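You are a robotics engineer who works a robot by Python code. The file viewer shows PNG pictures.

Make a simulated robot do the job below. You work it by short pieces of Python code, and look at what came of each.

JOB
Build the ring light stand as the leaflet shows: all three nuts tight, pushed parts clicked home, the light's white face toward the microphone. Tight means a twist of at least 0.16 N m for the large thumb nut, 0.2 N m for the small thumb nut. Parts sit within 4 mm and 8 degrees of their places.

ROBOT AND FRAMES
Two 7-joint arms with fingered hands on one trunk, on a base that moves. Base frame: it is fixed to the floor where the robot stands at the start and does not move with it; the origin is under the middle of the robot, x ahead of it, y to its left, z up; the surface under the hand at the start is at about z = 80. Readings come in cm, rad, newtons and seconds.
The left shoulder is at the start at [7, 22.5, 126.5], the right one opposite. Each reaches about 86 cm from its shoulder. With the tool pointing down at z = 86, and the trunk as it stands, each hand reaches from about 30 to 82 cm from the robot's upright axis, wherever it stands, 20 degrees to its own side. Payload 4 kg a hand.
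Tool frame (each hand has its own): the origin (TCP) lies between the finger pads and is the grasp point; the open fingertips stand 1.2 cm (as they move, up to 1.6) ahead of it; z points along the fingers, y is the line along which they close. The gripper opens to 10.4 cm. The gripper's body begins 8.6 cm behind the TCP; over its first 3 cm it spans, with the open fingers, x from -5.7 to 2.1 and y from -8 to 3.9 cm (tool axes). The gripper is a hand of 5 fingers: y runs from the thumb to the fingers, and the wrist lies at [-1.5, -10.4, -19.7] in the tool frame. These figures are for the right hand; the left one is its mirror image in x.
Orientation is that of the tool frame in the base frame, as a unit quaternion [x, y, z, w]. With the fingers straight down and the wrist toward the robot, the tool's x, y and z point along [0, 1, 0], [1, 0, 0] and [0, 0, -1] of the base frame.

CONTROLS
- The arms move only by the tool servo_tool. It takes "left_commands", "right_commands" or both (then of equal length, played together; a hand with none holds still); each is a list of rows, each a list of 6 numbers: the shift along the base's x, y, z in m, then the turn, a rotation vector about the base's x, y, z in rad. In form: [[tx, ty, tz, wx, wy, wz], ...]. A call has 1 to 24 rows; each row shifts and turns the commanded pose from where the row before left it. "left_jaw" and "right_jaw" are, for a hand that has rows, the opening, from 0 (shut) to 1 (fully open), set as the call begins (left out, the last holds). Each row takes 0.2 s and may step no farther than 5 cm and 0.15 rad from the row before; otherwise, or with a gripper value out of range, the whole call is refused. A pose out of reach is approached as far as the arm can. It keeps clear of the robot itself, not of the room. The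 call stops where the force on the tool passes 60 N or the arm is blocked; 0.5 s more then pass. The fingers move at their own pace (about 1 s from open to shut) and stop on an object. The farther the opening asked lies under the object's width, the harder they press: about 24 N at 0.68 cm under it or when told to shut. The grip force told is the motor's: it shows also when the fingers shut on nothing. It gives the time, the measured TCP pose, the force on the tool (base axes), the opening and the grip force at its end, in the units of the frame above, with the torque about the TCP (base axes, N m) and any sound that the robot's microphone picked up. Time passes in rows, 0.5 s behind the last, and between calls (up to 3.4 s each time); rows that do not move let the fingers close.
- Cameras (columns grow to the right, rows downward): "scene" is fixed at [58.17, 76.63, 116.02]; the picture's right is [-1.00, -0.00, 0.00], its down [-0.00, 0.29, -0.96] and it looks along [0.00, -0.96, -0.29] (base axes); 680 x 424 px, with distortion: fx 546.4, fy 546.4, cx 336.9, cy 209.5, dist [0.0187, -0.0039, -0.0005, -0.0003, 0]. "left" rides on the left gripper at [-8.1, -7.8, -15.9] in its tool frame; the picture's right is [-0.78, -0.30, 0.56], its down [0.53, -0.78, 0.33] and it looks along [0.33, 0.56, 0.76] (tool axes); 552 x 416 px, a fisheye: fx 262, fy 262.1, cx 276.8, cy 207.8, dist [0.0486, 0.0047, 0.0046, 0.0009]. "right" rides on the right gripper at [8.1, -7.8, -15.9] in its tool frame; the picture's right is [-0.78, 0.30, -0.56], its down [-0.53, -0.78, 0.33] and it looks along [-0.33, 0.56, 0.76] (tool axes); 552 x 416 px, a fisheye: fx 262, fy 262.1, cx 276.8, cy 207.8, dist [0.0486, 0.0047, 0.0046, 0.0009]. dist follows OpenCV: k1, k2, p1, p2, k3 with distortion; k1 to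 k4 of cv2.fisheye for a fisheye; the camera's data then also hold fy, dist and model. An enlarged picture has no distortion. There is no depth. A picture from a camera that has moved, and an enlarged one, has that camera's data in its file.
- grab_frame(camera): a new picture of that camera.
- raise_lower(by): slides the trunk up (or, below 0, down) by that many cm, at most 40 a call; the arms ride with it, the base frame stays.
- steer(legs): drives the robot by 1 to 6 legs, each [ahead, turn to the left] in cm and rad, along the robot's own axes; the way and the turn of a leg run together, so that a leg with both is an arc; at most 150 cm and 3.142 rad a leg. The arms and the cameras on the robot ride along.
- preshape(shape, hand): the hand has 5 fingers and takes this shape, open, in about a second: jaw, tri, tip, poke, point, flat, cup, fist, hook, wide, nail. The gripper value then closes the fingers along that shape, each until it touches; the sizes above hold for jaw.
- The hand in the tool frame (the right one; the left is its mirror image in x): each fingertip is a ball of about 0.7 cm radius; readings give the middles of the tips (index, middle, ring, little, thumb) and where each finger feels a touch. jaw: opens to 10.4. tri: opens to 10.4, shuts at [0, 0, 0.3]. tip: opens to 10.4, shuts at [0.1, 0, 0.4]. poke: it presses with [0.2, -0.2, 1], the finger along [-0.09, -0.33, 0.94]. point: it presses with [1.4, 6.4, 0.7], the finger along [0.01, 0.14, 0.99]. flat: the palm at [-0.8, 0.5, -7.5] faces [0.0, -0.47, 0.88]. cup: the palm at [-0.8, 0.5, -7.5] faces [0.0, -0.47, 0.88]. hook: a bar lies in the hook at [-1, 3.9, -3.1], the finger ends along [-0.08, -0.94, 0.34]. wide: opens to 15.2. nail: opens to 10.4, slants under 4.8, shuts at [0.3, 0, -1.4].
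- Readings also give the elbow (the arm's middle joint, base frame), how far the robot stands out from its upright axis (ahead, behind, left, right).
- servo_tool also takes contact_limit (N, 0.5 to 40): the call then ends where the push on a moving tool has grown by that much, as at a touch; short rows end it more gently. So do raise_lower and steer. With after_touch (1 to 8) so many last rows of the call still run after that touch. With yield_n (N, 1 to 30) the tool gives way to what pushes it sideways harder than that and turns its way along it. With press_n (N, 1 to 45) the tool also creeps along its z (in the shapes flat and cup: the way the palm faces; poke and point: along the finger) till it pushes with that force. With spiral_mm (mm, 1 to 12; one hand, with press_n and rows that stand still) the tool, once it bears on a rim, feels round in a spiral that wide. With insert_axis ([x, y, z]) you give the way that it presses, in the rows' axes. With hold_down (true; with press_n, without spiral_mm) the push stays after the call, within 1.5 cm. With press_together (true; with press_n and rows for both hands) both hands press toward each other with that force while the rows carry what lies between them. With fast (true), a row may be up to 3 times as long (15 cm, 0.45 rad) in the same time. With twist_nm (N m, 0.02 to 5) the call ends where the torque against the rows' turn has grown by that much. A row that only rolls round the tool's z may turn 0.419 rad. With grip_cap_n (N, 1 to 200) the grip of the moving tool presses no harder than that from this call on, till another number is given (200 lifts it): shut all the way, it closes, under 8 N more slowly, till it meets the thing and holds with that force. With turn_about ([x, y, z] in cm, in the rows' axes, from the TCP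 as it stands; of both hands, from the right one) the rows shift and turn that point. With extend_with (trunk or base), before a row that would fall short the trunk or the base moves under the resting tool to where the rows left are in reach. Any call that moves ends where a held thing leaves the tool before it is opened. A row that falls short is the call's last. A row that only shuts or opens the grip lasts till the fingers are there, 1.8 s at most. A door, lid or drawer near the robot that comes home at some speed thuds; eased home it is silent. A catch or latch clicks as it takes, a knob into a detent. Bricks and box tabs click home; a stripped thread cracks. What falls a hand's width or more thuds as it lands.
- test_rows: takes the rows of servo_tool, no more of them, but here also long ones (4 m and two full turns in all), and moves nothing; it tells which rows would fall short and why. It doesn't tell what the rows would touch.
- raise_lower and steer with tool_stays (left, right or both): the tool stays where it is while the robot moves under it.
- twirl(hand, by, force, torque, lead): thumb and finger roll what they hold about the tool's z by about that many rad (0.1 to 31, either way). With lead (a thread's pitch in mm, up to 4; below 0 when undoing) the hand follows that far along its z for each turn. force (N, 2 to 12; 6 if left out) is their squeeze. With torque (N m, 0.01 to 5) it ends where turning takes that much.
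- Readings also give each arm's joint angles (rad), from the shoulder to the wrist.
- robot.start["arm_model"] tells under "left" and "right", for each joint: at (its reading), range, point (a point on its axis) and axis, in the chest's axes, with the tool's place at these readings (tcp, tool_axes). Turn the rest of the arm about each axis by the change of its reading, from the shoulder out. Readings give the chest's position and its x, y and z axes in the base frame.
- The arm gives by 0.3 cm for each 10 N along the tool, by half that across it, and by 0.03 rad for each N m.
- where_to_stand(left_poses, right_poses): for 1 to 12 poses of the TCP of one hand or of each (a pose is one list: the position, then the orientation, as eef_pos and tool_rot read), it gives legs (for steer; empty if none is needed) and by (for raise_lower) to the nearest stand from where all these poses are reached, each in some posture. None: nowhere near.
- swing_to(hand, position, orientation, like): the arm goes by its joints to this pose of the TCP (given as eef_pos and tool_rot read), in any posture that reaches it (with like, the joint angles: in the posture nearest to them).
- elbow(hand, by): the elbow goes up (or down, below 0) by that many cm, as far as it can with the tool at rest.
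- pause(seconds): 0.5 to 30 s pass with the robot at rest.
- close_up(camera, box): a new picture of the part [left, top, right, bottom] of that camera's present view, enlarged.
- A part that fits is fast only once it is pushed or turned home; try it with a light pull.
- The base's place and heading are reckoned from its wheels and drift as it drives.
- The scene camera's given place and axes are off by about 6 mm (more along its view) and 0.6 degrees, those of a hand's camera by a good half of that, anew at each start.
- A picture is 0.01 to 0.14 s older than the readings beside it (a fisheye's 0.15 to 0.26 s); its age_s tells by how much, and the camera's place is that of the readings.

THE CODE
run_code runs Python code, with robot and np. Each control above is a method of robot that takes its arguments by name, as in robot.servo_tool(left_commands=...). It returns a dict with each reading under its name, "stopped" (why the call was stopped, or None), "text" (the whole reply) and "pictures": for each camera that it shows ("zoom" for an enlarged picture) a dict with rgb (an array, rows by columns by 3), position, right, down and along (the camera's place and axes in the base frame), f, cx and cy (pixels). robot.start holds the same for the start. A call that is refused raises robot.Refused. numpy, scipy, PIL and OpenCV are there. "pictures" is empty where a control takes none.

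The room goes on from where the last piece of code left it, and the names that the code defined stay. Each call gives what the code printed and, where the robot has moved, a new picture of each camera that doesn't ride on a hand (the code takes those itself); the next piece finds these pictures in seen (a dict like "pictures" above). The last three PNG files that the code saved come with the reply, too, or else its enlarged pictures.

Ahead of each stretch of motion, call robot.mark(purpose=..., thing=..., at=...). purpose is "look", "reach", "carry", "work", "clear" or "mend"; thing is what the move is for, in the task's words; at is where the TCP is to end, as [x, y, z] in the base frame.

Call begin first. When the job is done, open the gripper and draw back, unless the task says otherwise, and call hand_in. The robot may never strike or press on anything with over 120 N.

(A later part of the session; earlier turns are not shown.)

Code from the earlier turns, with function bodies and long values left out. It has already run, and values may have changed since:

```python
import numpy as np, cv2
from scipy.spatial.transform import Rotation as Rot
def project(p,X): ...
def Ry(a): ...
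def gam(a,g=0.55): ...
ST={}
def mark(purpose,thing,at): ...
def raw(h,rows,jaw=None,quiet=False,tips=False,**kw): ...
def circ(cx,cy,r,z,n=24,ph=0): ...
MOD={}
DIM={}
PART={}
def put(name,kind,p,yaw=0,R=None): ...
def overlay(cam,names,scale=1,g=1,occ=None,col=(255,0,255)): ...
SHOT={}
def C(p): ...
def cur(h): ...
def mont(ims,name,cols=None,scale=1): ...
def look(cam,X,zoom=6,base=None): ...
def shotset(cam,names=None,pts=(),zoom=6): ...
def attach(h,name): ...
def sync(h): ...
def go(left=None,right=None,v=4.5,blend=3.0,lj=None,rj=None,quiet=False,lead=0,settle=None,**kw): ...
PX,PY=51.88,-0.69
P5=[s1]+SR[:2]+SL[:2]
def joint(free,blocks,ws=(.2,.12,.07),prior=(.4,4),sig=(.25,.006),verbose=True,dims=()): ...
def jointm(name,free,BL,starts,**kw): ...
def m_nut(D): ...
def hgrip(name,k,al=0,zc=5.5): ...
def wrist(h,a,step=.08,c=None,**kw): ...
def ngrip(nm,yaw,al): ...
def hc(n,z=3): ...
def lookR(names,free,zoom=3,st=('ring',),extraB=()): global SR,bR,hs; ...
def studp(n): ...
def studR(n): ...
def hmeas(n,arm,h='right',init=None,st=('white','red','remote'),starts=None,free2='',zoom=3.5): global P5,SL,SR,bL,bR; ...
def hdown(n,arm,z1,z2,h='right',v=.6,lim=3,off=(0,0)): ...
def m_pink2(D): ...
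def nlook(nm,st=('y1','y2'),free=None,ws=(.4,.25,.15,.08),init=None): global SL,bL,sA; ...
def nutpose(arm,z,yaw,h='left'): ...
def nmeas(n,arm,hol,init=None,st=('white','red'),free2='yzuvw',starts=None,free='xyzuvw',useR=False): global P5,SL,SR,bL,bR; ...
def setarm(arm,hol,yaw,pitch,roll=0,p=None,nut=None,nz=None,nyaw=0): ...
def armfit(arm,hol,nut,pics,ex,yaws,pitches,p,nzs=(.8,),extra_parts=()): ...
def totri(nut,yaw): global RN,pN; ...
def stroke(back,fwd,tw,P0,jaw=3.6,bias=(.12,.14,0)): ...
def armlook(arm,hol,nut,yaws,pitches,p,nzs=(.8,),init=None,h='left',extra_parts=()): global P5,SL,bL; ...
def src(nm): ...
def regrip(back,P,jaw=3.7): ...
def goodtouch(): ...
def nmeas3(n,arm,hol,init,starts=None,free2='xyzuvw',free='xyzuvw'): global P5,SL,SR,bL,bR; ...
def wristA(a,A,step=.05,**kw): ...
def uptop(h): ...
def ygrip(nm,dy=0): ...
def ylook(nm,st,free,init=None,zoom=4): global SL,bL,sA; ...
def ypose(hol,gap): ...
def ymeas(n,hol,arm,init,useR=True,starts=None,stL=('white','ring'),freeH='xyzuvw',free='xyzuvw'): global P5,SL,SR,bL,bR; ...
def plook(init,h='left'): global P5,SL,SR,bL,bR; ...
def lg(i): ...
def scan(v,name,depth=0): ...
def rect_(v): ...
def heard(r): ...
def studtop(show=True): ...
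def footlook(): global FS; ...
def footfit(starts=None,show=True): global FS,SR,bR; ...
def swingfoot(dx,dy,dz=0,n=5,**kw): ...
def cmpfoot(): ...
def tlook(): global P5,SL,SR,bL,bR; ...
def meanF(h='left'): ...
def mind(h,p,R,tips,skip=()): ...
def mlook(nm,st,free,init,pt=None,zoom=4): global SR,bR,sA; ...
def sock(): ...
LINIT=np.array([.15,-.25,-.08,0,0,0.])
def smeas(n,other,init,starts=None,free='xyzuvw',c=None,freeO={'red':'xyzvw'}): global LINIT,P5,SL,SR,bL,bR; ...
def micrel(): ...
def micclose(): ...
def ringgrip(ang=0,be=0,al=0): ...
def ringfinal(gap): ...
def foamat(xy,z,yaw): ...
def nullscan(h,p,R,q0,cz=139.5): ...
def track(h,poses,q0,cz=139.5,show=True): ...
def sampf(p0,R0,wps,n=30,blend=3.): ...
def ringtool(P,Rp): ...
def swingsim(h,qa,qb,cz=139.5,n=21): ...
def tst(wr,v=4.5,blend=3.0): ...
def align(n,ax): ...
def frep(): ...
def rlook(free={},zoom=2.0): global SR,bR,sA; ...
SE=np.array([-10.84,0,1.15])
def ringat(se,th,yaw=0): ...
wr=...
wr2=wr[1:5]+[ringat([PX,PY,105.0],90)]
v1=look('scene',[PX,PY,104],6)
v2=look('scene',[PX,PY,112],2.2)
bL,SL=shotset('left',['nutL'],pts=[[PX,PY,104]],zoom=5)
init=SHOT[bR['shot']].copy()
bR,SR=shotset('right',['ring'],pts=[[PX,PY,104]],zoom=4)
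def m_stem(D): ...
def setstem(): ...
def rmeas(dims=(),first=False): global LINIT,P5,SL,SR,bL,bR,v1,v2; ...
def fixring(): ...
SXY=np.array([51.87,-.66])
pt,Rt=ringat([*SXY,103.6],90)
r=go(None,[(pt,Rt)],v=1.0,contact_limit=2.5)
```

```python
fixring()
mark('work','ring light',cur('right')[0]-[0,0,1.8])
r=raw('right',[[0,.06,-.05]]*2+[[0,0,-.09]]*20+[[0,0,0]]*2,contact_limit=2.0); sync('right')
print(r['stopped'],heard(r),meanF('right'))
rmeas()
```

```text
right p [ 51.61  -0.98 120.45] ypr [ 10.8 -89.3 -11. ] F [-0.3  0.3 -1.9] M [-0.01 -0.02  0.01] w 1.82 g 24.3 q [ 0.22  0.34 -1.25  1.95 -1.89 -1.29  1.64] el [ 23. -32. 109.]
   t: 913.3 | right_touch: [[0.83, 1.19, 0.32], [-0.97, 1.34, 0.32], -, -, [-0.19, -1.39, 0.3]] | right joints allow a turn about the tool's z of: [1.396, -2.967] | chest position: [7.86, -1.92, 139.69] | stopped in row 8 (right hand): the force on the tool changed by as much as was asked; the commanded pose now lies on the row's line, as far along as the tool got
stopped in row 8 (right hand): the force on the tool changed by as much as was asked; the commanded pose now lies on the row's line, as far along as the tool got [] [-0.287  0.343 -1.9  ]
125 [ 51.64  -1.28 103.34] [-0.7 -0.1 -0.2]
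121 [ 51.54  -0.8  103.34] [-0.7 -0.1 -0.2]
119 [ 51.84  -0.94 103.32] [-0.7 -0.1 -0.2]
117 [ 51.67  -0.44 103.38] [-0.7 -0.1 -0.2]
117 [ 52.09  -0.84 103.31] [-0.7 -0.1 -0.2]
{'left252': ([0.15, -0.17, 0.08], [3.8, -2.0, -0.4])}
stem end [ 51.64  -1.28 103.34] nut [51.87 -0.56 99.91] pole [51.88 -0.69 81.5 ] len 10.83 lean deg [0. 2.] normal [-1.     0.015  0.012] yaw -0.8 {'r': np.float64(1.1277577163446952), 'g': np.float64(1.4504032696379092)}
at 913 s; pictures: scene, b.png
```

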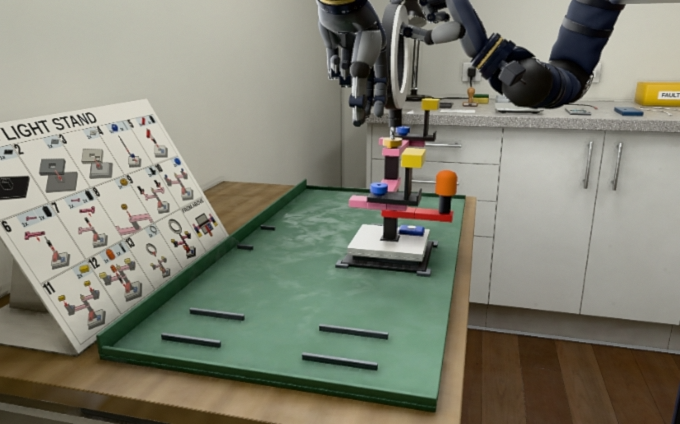

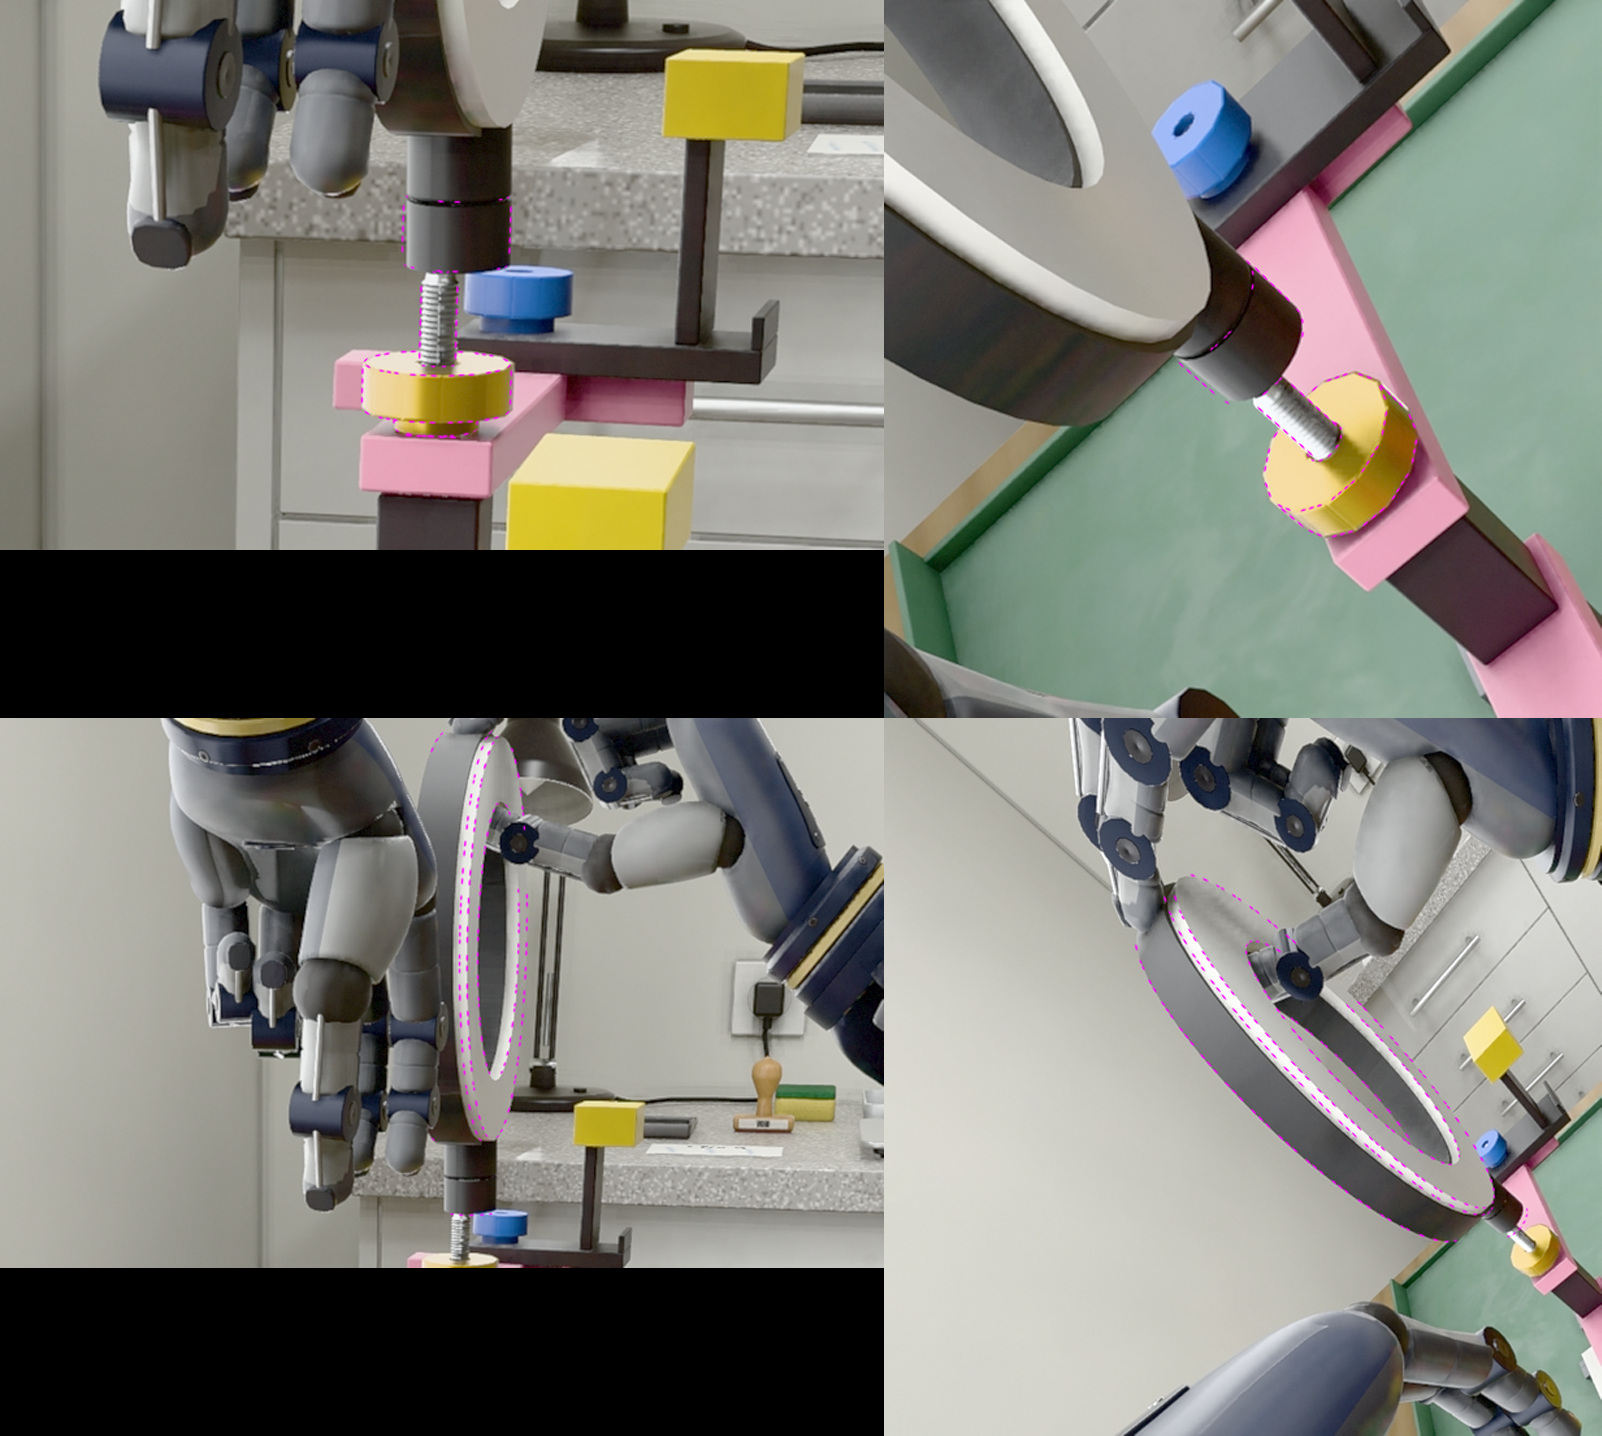

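```python
def crop(p_,X,half,names,sc=3):
    c=C(p_); im=overlay(c,names,1,.6) if names else gam(c['rgb'],.6); uv=project(c,np.array(X,float)); s=half*c['f']/np.linalg.norm(np.array(X)-c['position'])
    M=np.array([[1,0,-(uv[0]-s)],[0,1,-(uv[1]-s)]])*(400/s); return cv2.warpAffine(np.ascontiguousarray(im),M,(800,800),flags=cv2.INTER_CUBIC)
B0=[(p_,k) for p_ in (v1,SL[0]) for k in ('nutL','pole','pinkR')]+[(SL[2],k) for k in ('white','red','mic','pinkL')]
q,Rq=PART['stem']['p'].copy(),PART['stem']['R'].copy()
jointm('stem','xyz',[(v1,'stem'),(SL[0],'stem')]+B0,[(q+d,Rq) for d in ([0,0,0],[0,-.3,0],[.1,-.6,0],[-.1,-.3,0])],ws=(.3,.15,.08),prior=(.5,6))
mont([crop(p_,[PX,PY,103.6],2.6,n_) for n_ in ([],['stem','pole']) for p_ in (v1,SL[0])],'b.png',2)
print(C(SL[0])['position'],C(v1)['position'])
```

```text
128 [ 51.65  -1.49 103.25] [-0.7 -0.1 -0.2]
128 [ 51.65  -1.52 103.27] [-0.7 -0.1 -0.2]
128 [ 51.64  -1.49 103.3 ] [-0.7 -0.1 -0.2]
126 [ 51.66  -1.59 103.26] [-0.7 -0.1 -0.2]
{'left252': ([0.11, -0.15, 0.11], [3.9, -2.7, -0.3])}
[ 43.613  28.768 123.113] [ 38.413  88.256 116.56 ]
at 913 s; pictures: b.png
```

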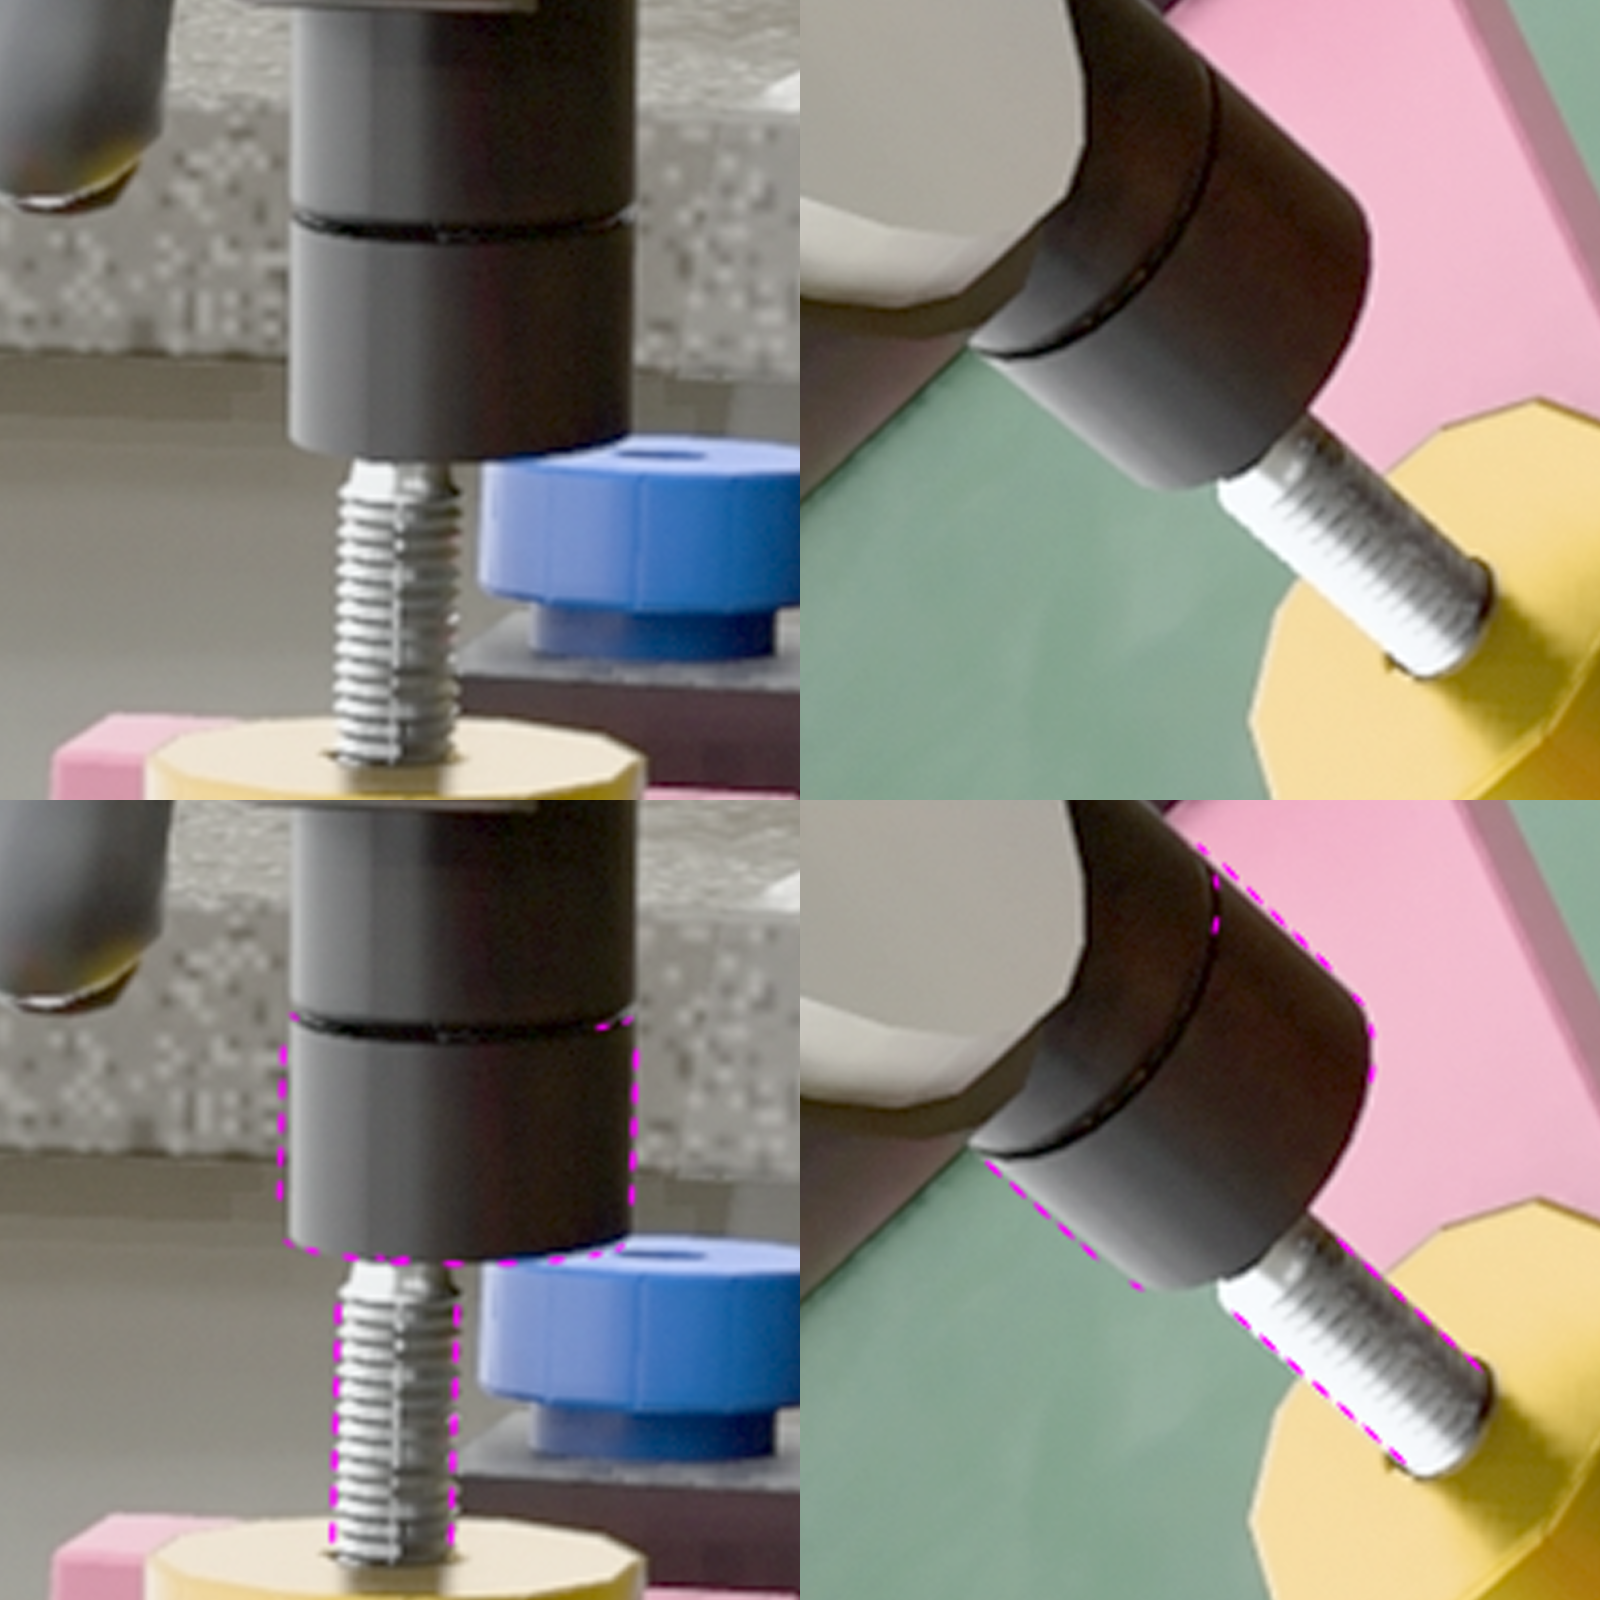

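```python
DIM['stem']['r']=1.10
joint({'ring':'xyzvw'},[(v2,'ring'),(SL[1],'ring'),(SL[0],'ring'),(v1,'ring')]+B0,ws=(.25,.15,.08),prior=(.5,4))
fixring(); print(np.degrees(PART['ring']['R'][:2,0]))
SXY=np.array([51.86,-.60])
p,R=cur('right')
w=[(p+[0,0,.5],R),ringat([*SXY,104.3],90),ringat([*SXY,103.8],90)]
print(w[-1][0]-p,np.degrees(Rot.from_matrix(w[-1][1]@R.T).as_rotvec()))
mark('mend','ring light',w[-1][0])
r=go(None,w,v=.5,blend=.2,contact_limit=2.5); sync('right'); print(meanF('right'),r['stopped'])
rmeas(dims=[('stem','r'),('stem','g')])
mont([crop(p_,[PX,PY,103.6],2.6,n_) for n_ in ([],['stem','pole','nutL']) for p_ in (v1,SL[0])],'b.png',2)
```

```text
ring [ 52.791  -0.93  114.154] [ 15.83 -89.27 -16.67]
score 267 {'left252': ([0.25, -0.15, 0.07], [3.3, -0.9, -3.2])} {}
[0.36  3.039]
[ 0.112 -0.021  0.548] [ 3.043 -0.339  0.814]
right p [ 51.74  -0.89 121.02] ypr [-82.3 -87.2  83.1] F [-0.1 -1.2 -1.6] M [-0.    0.01 -0.01] w 1.78 g 24.2 q [ 0.22  0.34 -1.25  1.95 -1.88 -1.3   1.68] el [ 23. -31. 109.]
   t: 916.0 | left_mean force: [-0.27, -0.08, 0.15] | right_mean force: [-0.1, -0.08, -1.12] | right_touch: [[0.75, 1.23, 0.35], [-0.97, 1.28, 0.4], -, -, [-0.16, -1.33, 0.26]] | right joints allow a turn about the tool's z of: [1.396, -4.189] | chest position: [7.84, -1.91, 139.69]
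[-0.079 -0.101 -1.12 ] None
133 [ 51.75  -0.63 103.8 ] [ 0.1 -0.  -0.1]
133 [ 51.74  -0.62 103.81] [ 0.1 -0.  -0.1]
133 [ 51.74  -0.63 103.8 ] [ 0.1 -0.  -0.1]
132 [ 51.73  -0.61 103.81] [ 0.1 -0.  -0.1]
132 [ 51.73  -0.62 103.81] [ 0.1 -0.  -0.1]
{'left253': ([0.15, -0.17, 0.04], [2.3, -1.6, -1.0])}
stem end [ 51.75  -0.63 103.8 ] nut [51.86 -0.56 99.93] pole [51.88 -0.69 81.5 ] len 10.85 lean deg [0. 0.] normal [-1.    -0.007  0.011] yaw 0.4 {'r': np.float64(1.0966871598994299), 'g': np.float64(1.4173737929128454)}
at 916 s; pictures: scene, b.png
```

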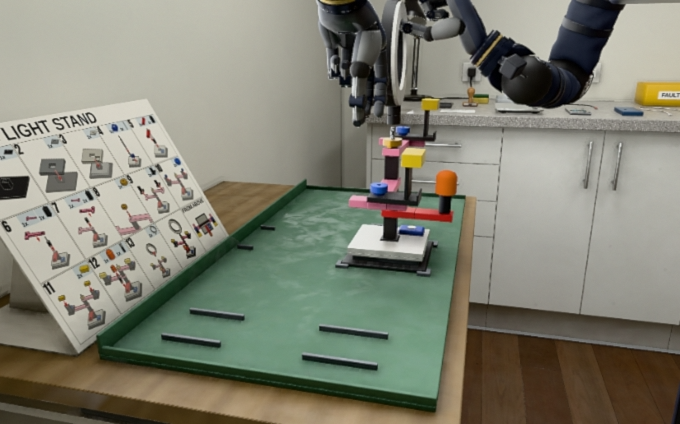

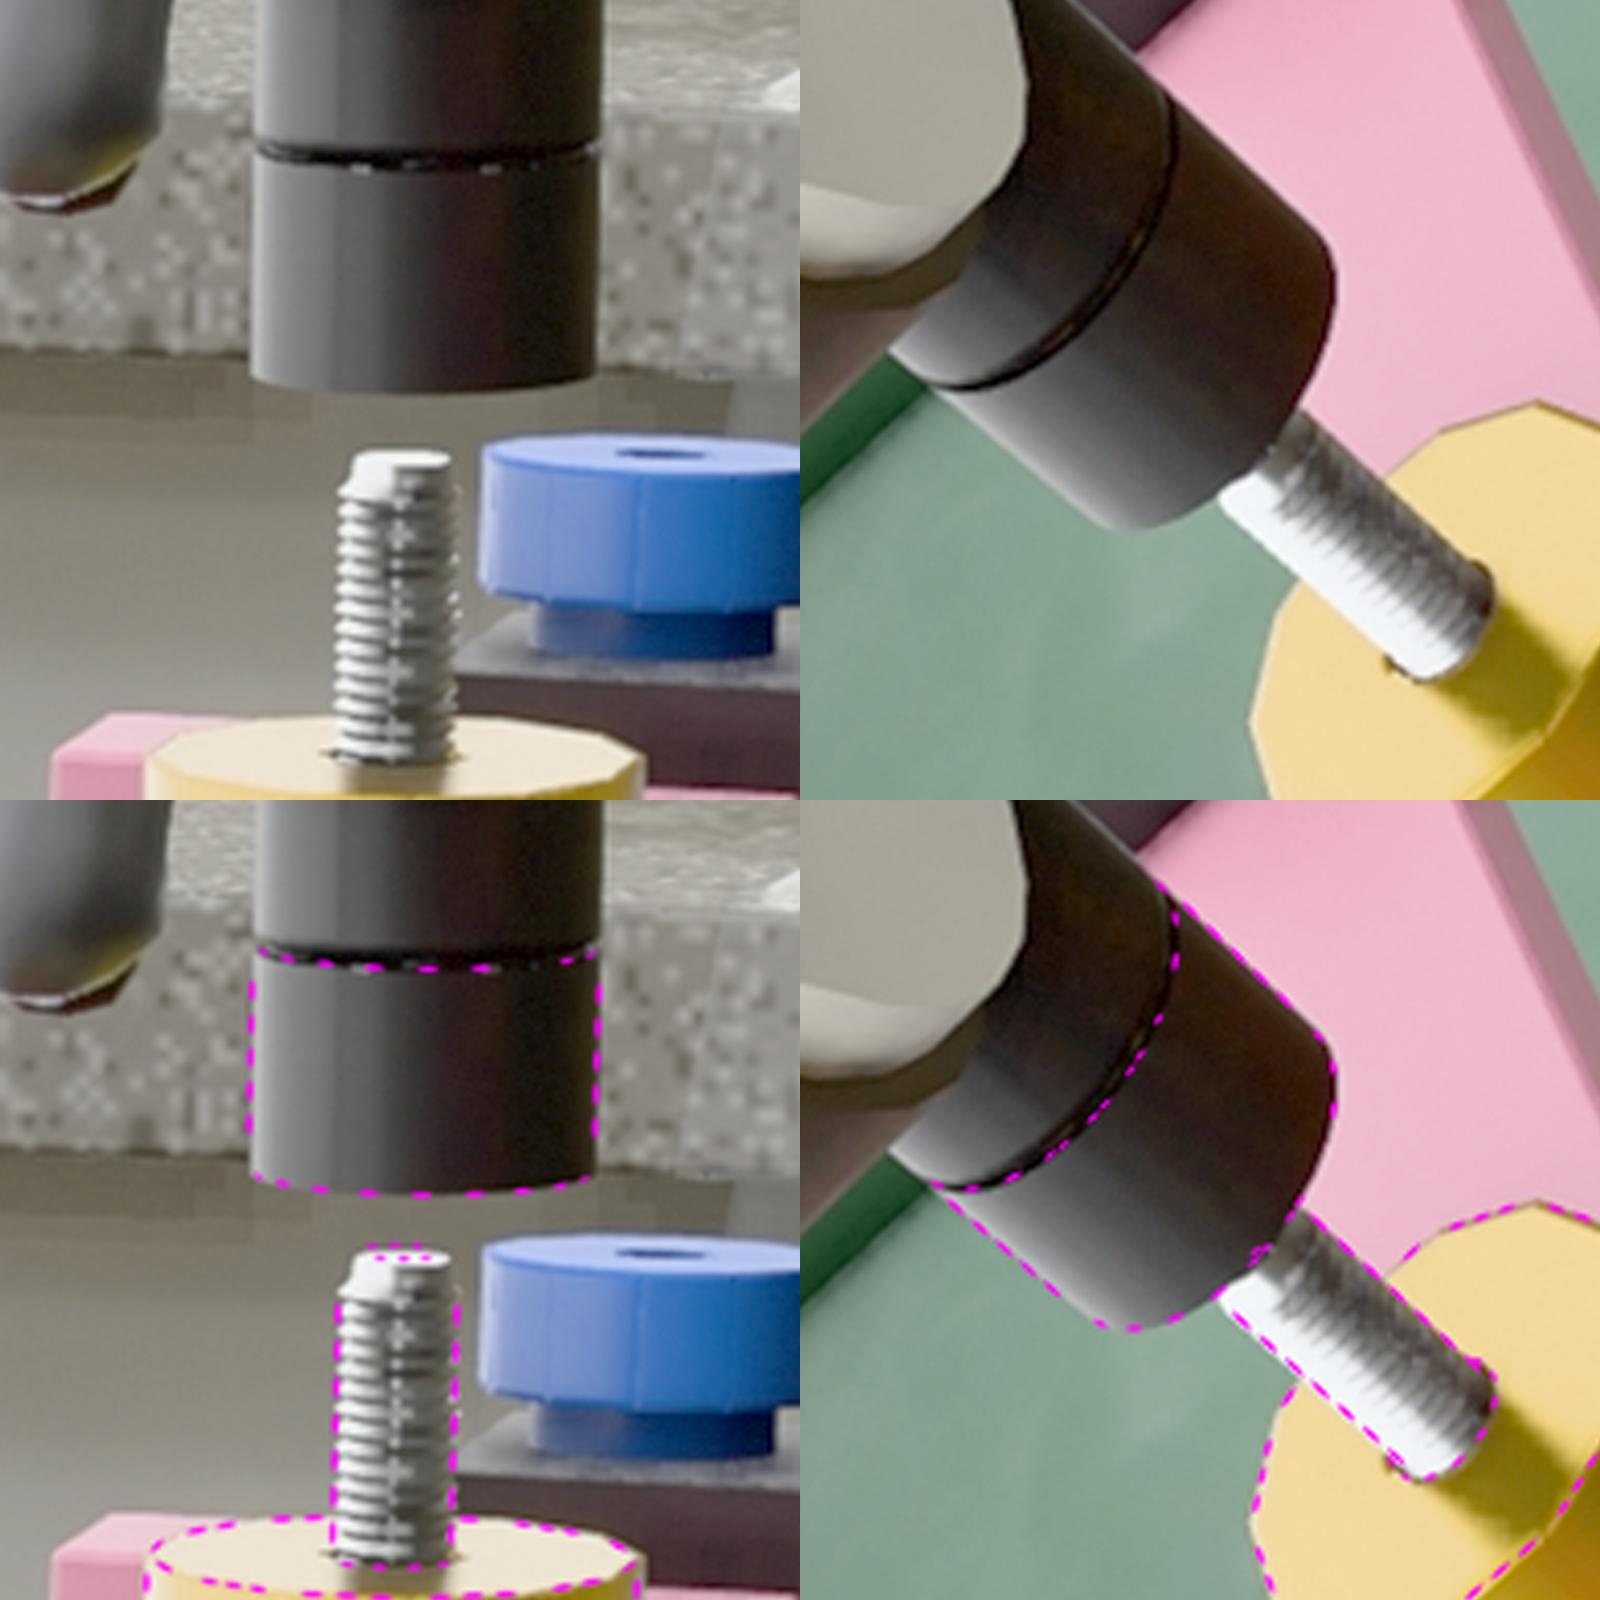

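```python
fixring()
def rq():
    rmeas(); print('stem-nut',(PART['stem']['p']-PART['nutL']['p'])[:2].round(3),'z',PART['stem']['p'][2].round(2))
    mont([crop(p_,[PX,PY,103.2],2.6,n_) for n_ in ([],['stem','pole','nutL']) for p_ in (v1,SL[0])],'b.png',2,scale=.7); fixring()
r=raw('right',[[.03,.0125,-.085]]*4+[[0,0,0]]*2); sync('right'); print(meanF('right'),heard(r))
rq()
```

```text
right p [ 51.87  -0.95 120.54] ypr [-82.3 -87.1  83.1] F [ 0.3 -0.7 -1.1] M [ 0.02  0.   -0.02] w 1.78 g 23.8 q [ 0.22  0.33 -1.25  1.94 -1.89 -1.3   1.7 ] el [ 23. -31. 109.]
   t: 917.3 | left_mean force: [0.32, -0.2, 0.16] | right_mean force: [0.17, -0.14, -1.12] | right_touch: [[0.69, 1.2, 0.4], [-0.93, 1.17, 0.46], -, -, [-0.17, -1.45, 0.28]] | right joints allow a turn about the tool's z of: [1.396, -4.189] | chest position: [7.84, -1.91, 139.69]
[ 0.198 -0.097 -1.12 ] []
132 [ 51.93  -0.59 103.45] [0.4 0.3 0.1]
132 [ 51.93  -0.59 103.45] [0.4 0.3 0.1]
132 [ 51.93  -0.59 103.44] [0.4 0.3 0.1]
132 [ 51.93  -0.59 103.45] [0.4 0.3 0.1]
132 [ 51.93  -0.58 103.45] [0.4 0.3 0.1]
{'left254': ([0.13, -0.19, 0.06], [2.7, -1.9, -0.2])}
stem end [ 51.93  -0.59 103.45] nut [51.86 -0.57 99.92] pole [51.88 -0.69 81.5 ] len 10.86 lean deg [0. 0.] normal [-1.    -0.007  0.011] yaw 0.4 {'r': np.float64(1.0966871598994299), 'g': np.float64(1.4173737929128454)}
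stem-nut [ 0.068 -0.016] z 103.45
at 917 s; pictures: scene, b.png
```

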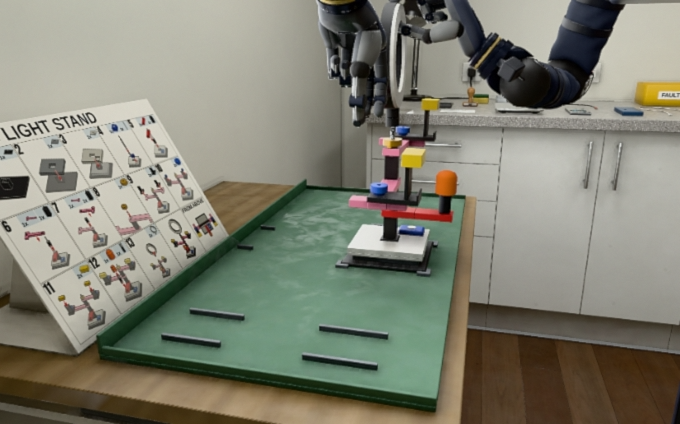

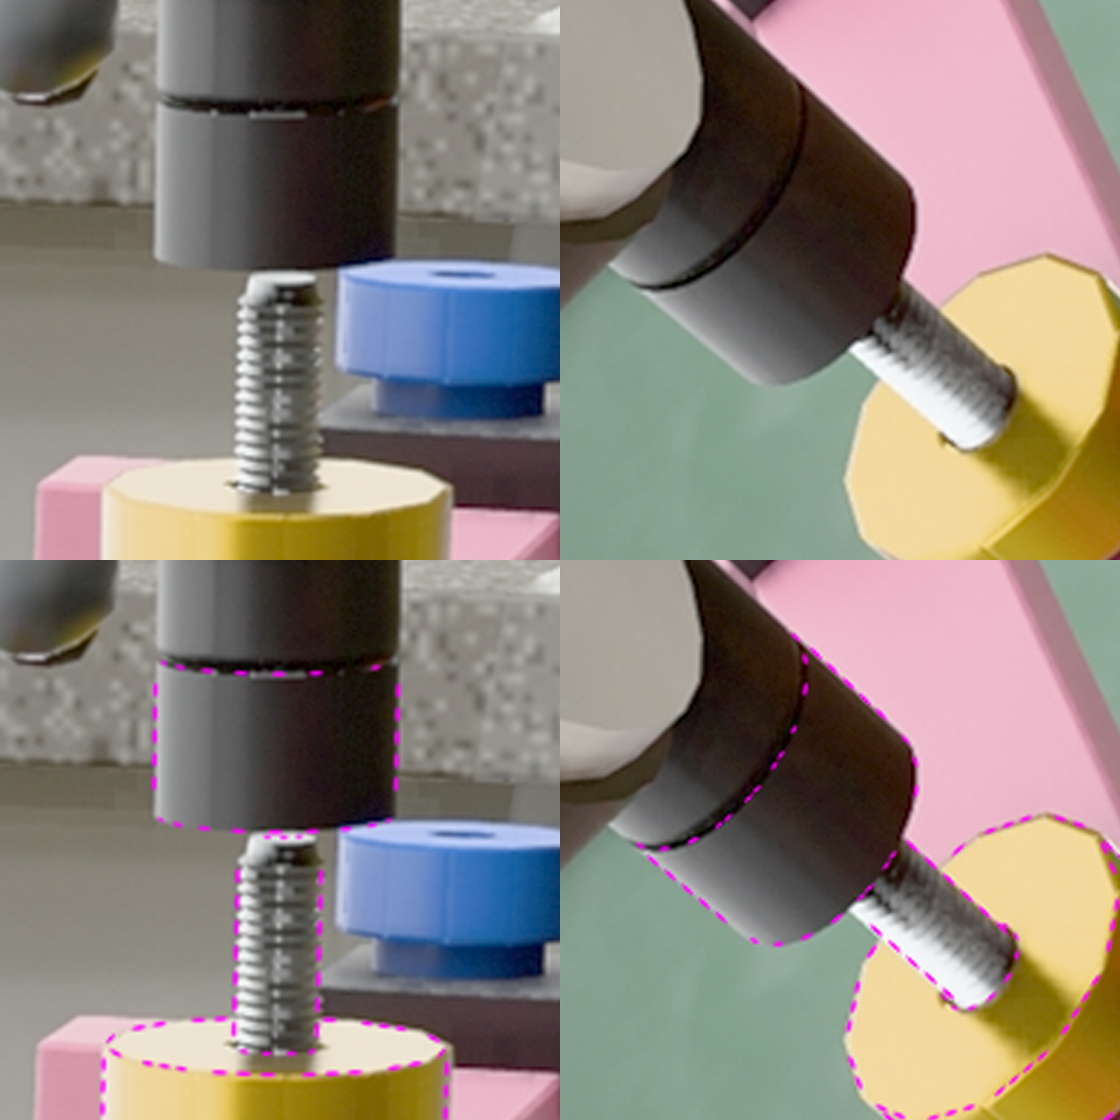

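```python
mark('work','ring light',cur('right')[0]-[0,0,1.7])
r=raw('right',[[-.016,.005,-.07]]*3+[[0,0,-.045]]*2+[[0,0,0]]*3); sync('right'); print(meanF('right'),heard(r))
rq()
```

```text
right p [ 51.82  -0.86 120.4 ] ypr [-82.3 -87.2  83.1] F [-0.1  0.5 -0.6] M [ 0.01  0.02 -0.03] w 1.78 g 23.8 q [ 0.22  0.33 -1.25  1.93 -1.89 -1.3   1.7 ] el [ 23. -31. 109.]
   t: 919.0 | left_mean force: [-0.02, 0.31, 0.11] | right_mean force: [-0.07, -0.27, -1.08] | right_touch: [[0.87, 1.14, 0.29], [-0.9, 1.17, 0.41], -, -, [-0.18, -1.37, 0.27]] | right joints allow a turn about the tool's z of: [1.396, -4.189] | chest position: [7.84, -1.91, 139.69]
[-0.006 -0.279 -1.08 ] []
134 [ 51.93  -0.57 103.17] [ 0.4  0.3 -0.1]
134 [ 51.93  -0.58 103.16] [ 0.4  0.3 -0.1]
133 [ 51.93  -0.57 103.16] [ 0.4  0.3 -0.1]
133 [ 51.93  -0.57 103.16] [ 0.4  0.3 -0.1]
133 [ 51.93  -0.57 103.16] [ 0.4  0.3 -0.1]
{'left255': ([0.14, -0.2, 0.08], [3.7, -1.6, -0.9])}
stem end [ 51.93  -0.57 103.17] nut [51.85 -0.56 99.92] pole [51.88 -0.69 81.5 ] len 10.85 lean deg [-0.1  0.2] normal [-1.    -0.024  0.007] yaw 1.3 {'r': np.float64(1.0966871598994299), 'g': np.float64(1.4173737929128454)}
stem-nut [ 0.076 -0.007] z 103.17
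at 919 s; pictures: scene, b.png
```

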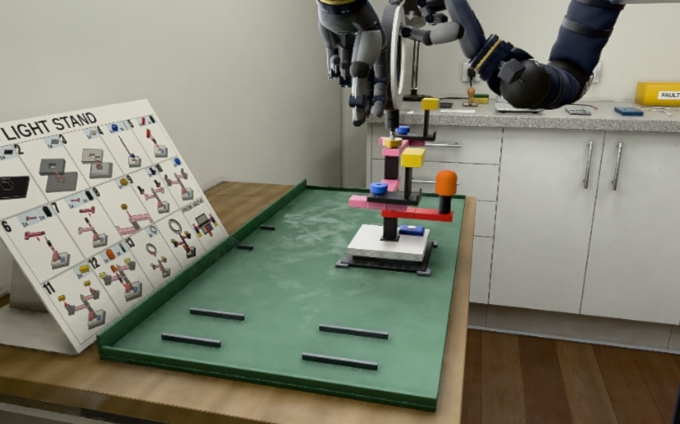

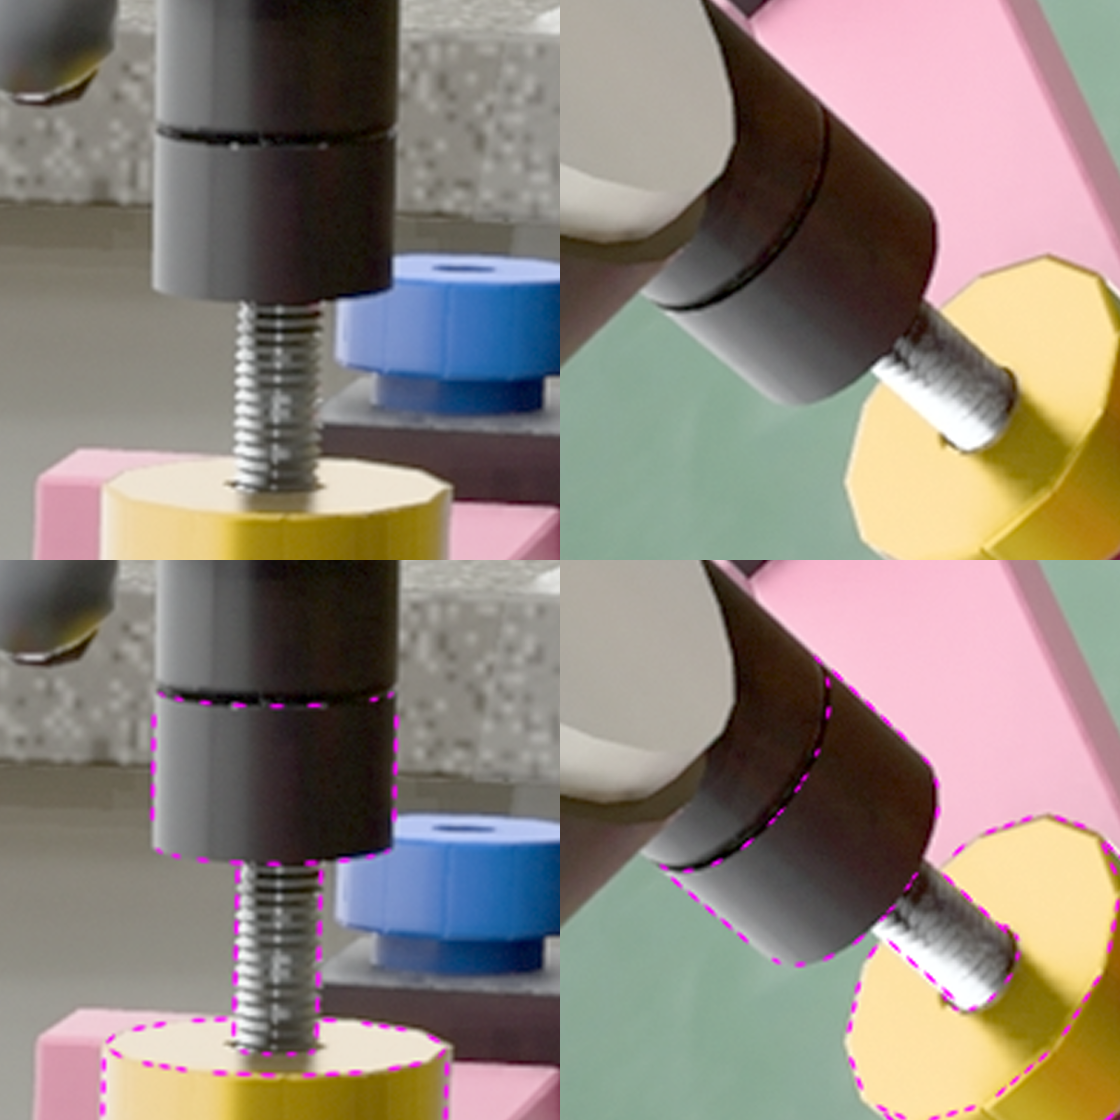

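```python
r=raw('right',[[-.012,0,-.07]]*3+[[0,0,-.075]]*19+[[0,0,0]]*2,contact_limit=2.2); sync('right'); print(r['stopped'],meanF('right'),heard(r))
rq()
```

```text
right p [ 51.66  -0.85 119.16] ypr [-82.2 -87.3  83.1] F [-0.1 -1.2  1.3] M [-0.03  0.01 -0.01] w 1.73 g 23.6 q [ 0.22  0.33 -1.25  1.89 -1.91 -1.32  1.74] el [ 23. -31. 108.]
   t: 922.9 | right_touch: [[0.84, 1.1, 0.31], [-0.95, 1.18, 0.41], -, -, [0.04, -1.33, 0.26]] | right joints allow a turn about the tool's z of: [1.396, -4.189] | chest position: [7.81, -1.91, 139.69] | stopped in row 17 (right hand): the force on the tool changed by as much as was asked; the commanded pose now lies on the row's line, as far along as the tool got
stopped in row 17 (right hand): the force on the tool changed by as much as was asked; the commanded pose now lies on the row's line, as far along as the tool got [-0.134 -1.163  1.3  ] []
122 [ 51.94  -0.58 101.95] [ 1.5  0.1 -0.3]
122 [ 51.94  -0.58 101.94] [ 1.5  0.1 -0.3]
122 [ 51.94  -0.57 101.95] [ 1.5  0.1 -0.3]
122 [ 51.94  -0.58 101.94] [ 1.5  0.1 -0.3]
111 [ 51.49  -0.57 101.95] [ 1.5  0.1 -0.3]
{'left256': ([0.2, -0.19, 0.09], [3.3, -2.0, -2.8])}
stem end [ 51.94  -0.58 101.95] nut [51.89 -0.57 99.93] pole [51.88 -0.69 81.5 ] len 10.86 lean deg [-0.4  0.2] normal [-1.    -0.027  0.003] yaw 1.5 {'r': np.float64(1.0966871598994299), 'g': np.float64(1.4173737929128454)}
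stem-nut [ 0.049 -0.008] z 101.95
at 923 s; pictures: scene, b.png
```

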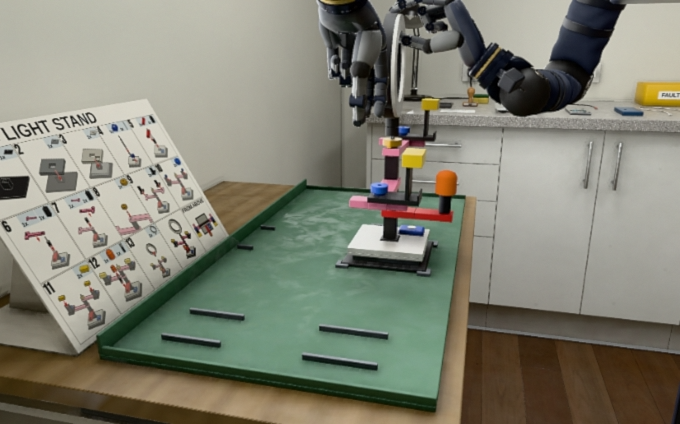

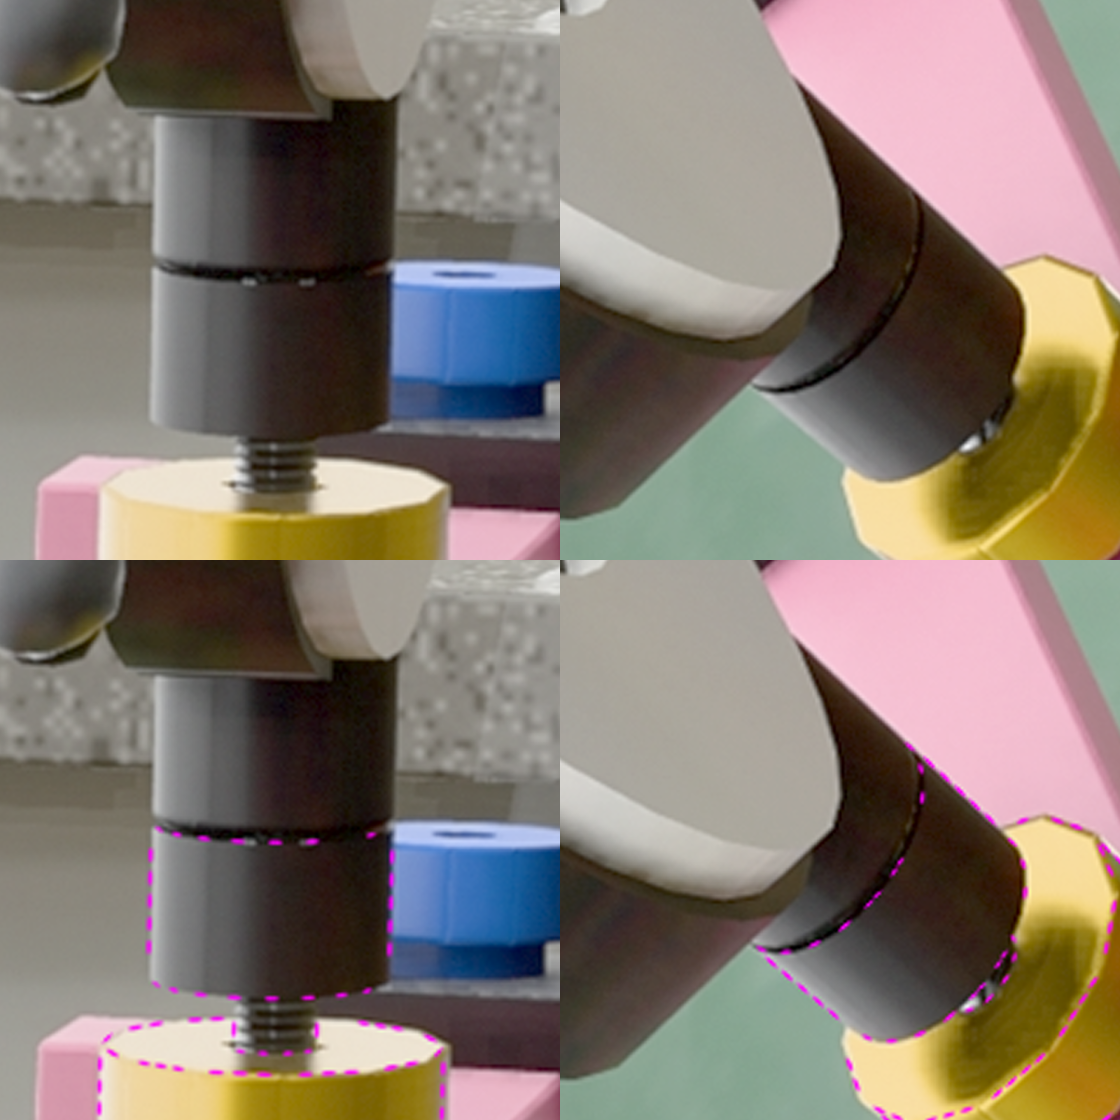

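```python
for i in range(6):
    r=raw('right',[[0,0,-.05]]+[[0,0,0]]*3,quiet=True); F=meanF('right'); print(cur('right')[0].round(2),F.round(2),ST['right']['w'],heard(r))
    if heard(r) or F[2]>6 or np.hypot(*F[:2])>1.0: break
sync('right'); rq()
```

```text
[ 51.85  -0.87 119.11] [-0.6  -0.49  0.94] 1.73 []
[ 51.6   -0.92 119.07] [-0.89 -0.28  1.37] 1.67 ['heard: snap']
116 [ 51.92  -0.66 101.83] [ 1.5 -0.1 -0.2]
116 [ 51.92  -0.65 101.84] [ 1.5 -0.1 -0.2]
116 [ 51.92  -0.66 101.83] [ 1.5 -0.1 -0.2]
116 [ 51.92  -0.67 101.83] [ 1.5 -0.1 -0.2]
116 [ 51.92  -0.68 101.82] [ 1.5 -0.1 -0.2]
{'left257': ([0.22, -0.18, 0.08], [3.5, -2.1, -2.6])}
stem end [ 51.92  -0.66 101.83] nut [51.9  -0.57 99.92] pole [51.88 -0.69 81.5 ] len 10.88 lean deg [-0.6  0.5] normal [-1.    -0.028  0.   ] yaw 1.6 {'r': np.float64(1.0966871598994299), 'g': np.float64(1.4173737929128454)}
stem-nut [ 0.022 -0.086] z 101.83
at 925 s; pictures: scene, b.png
```

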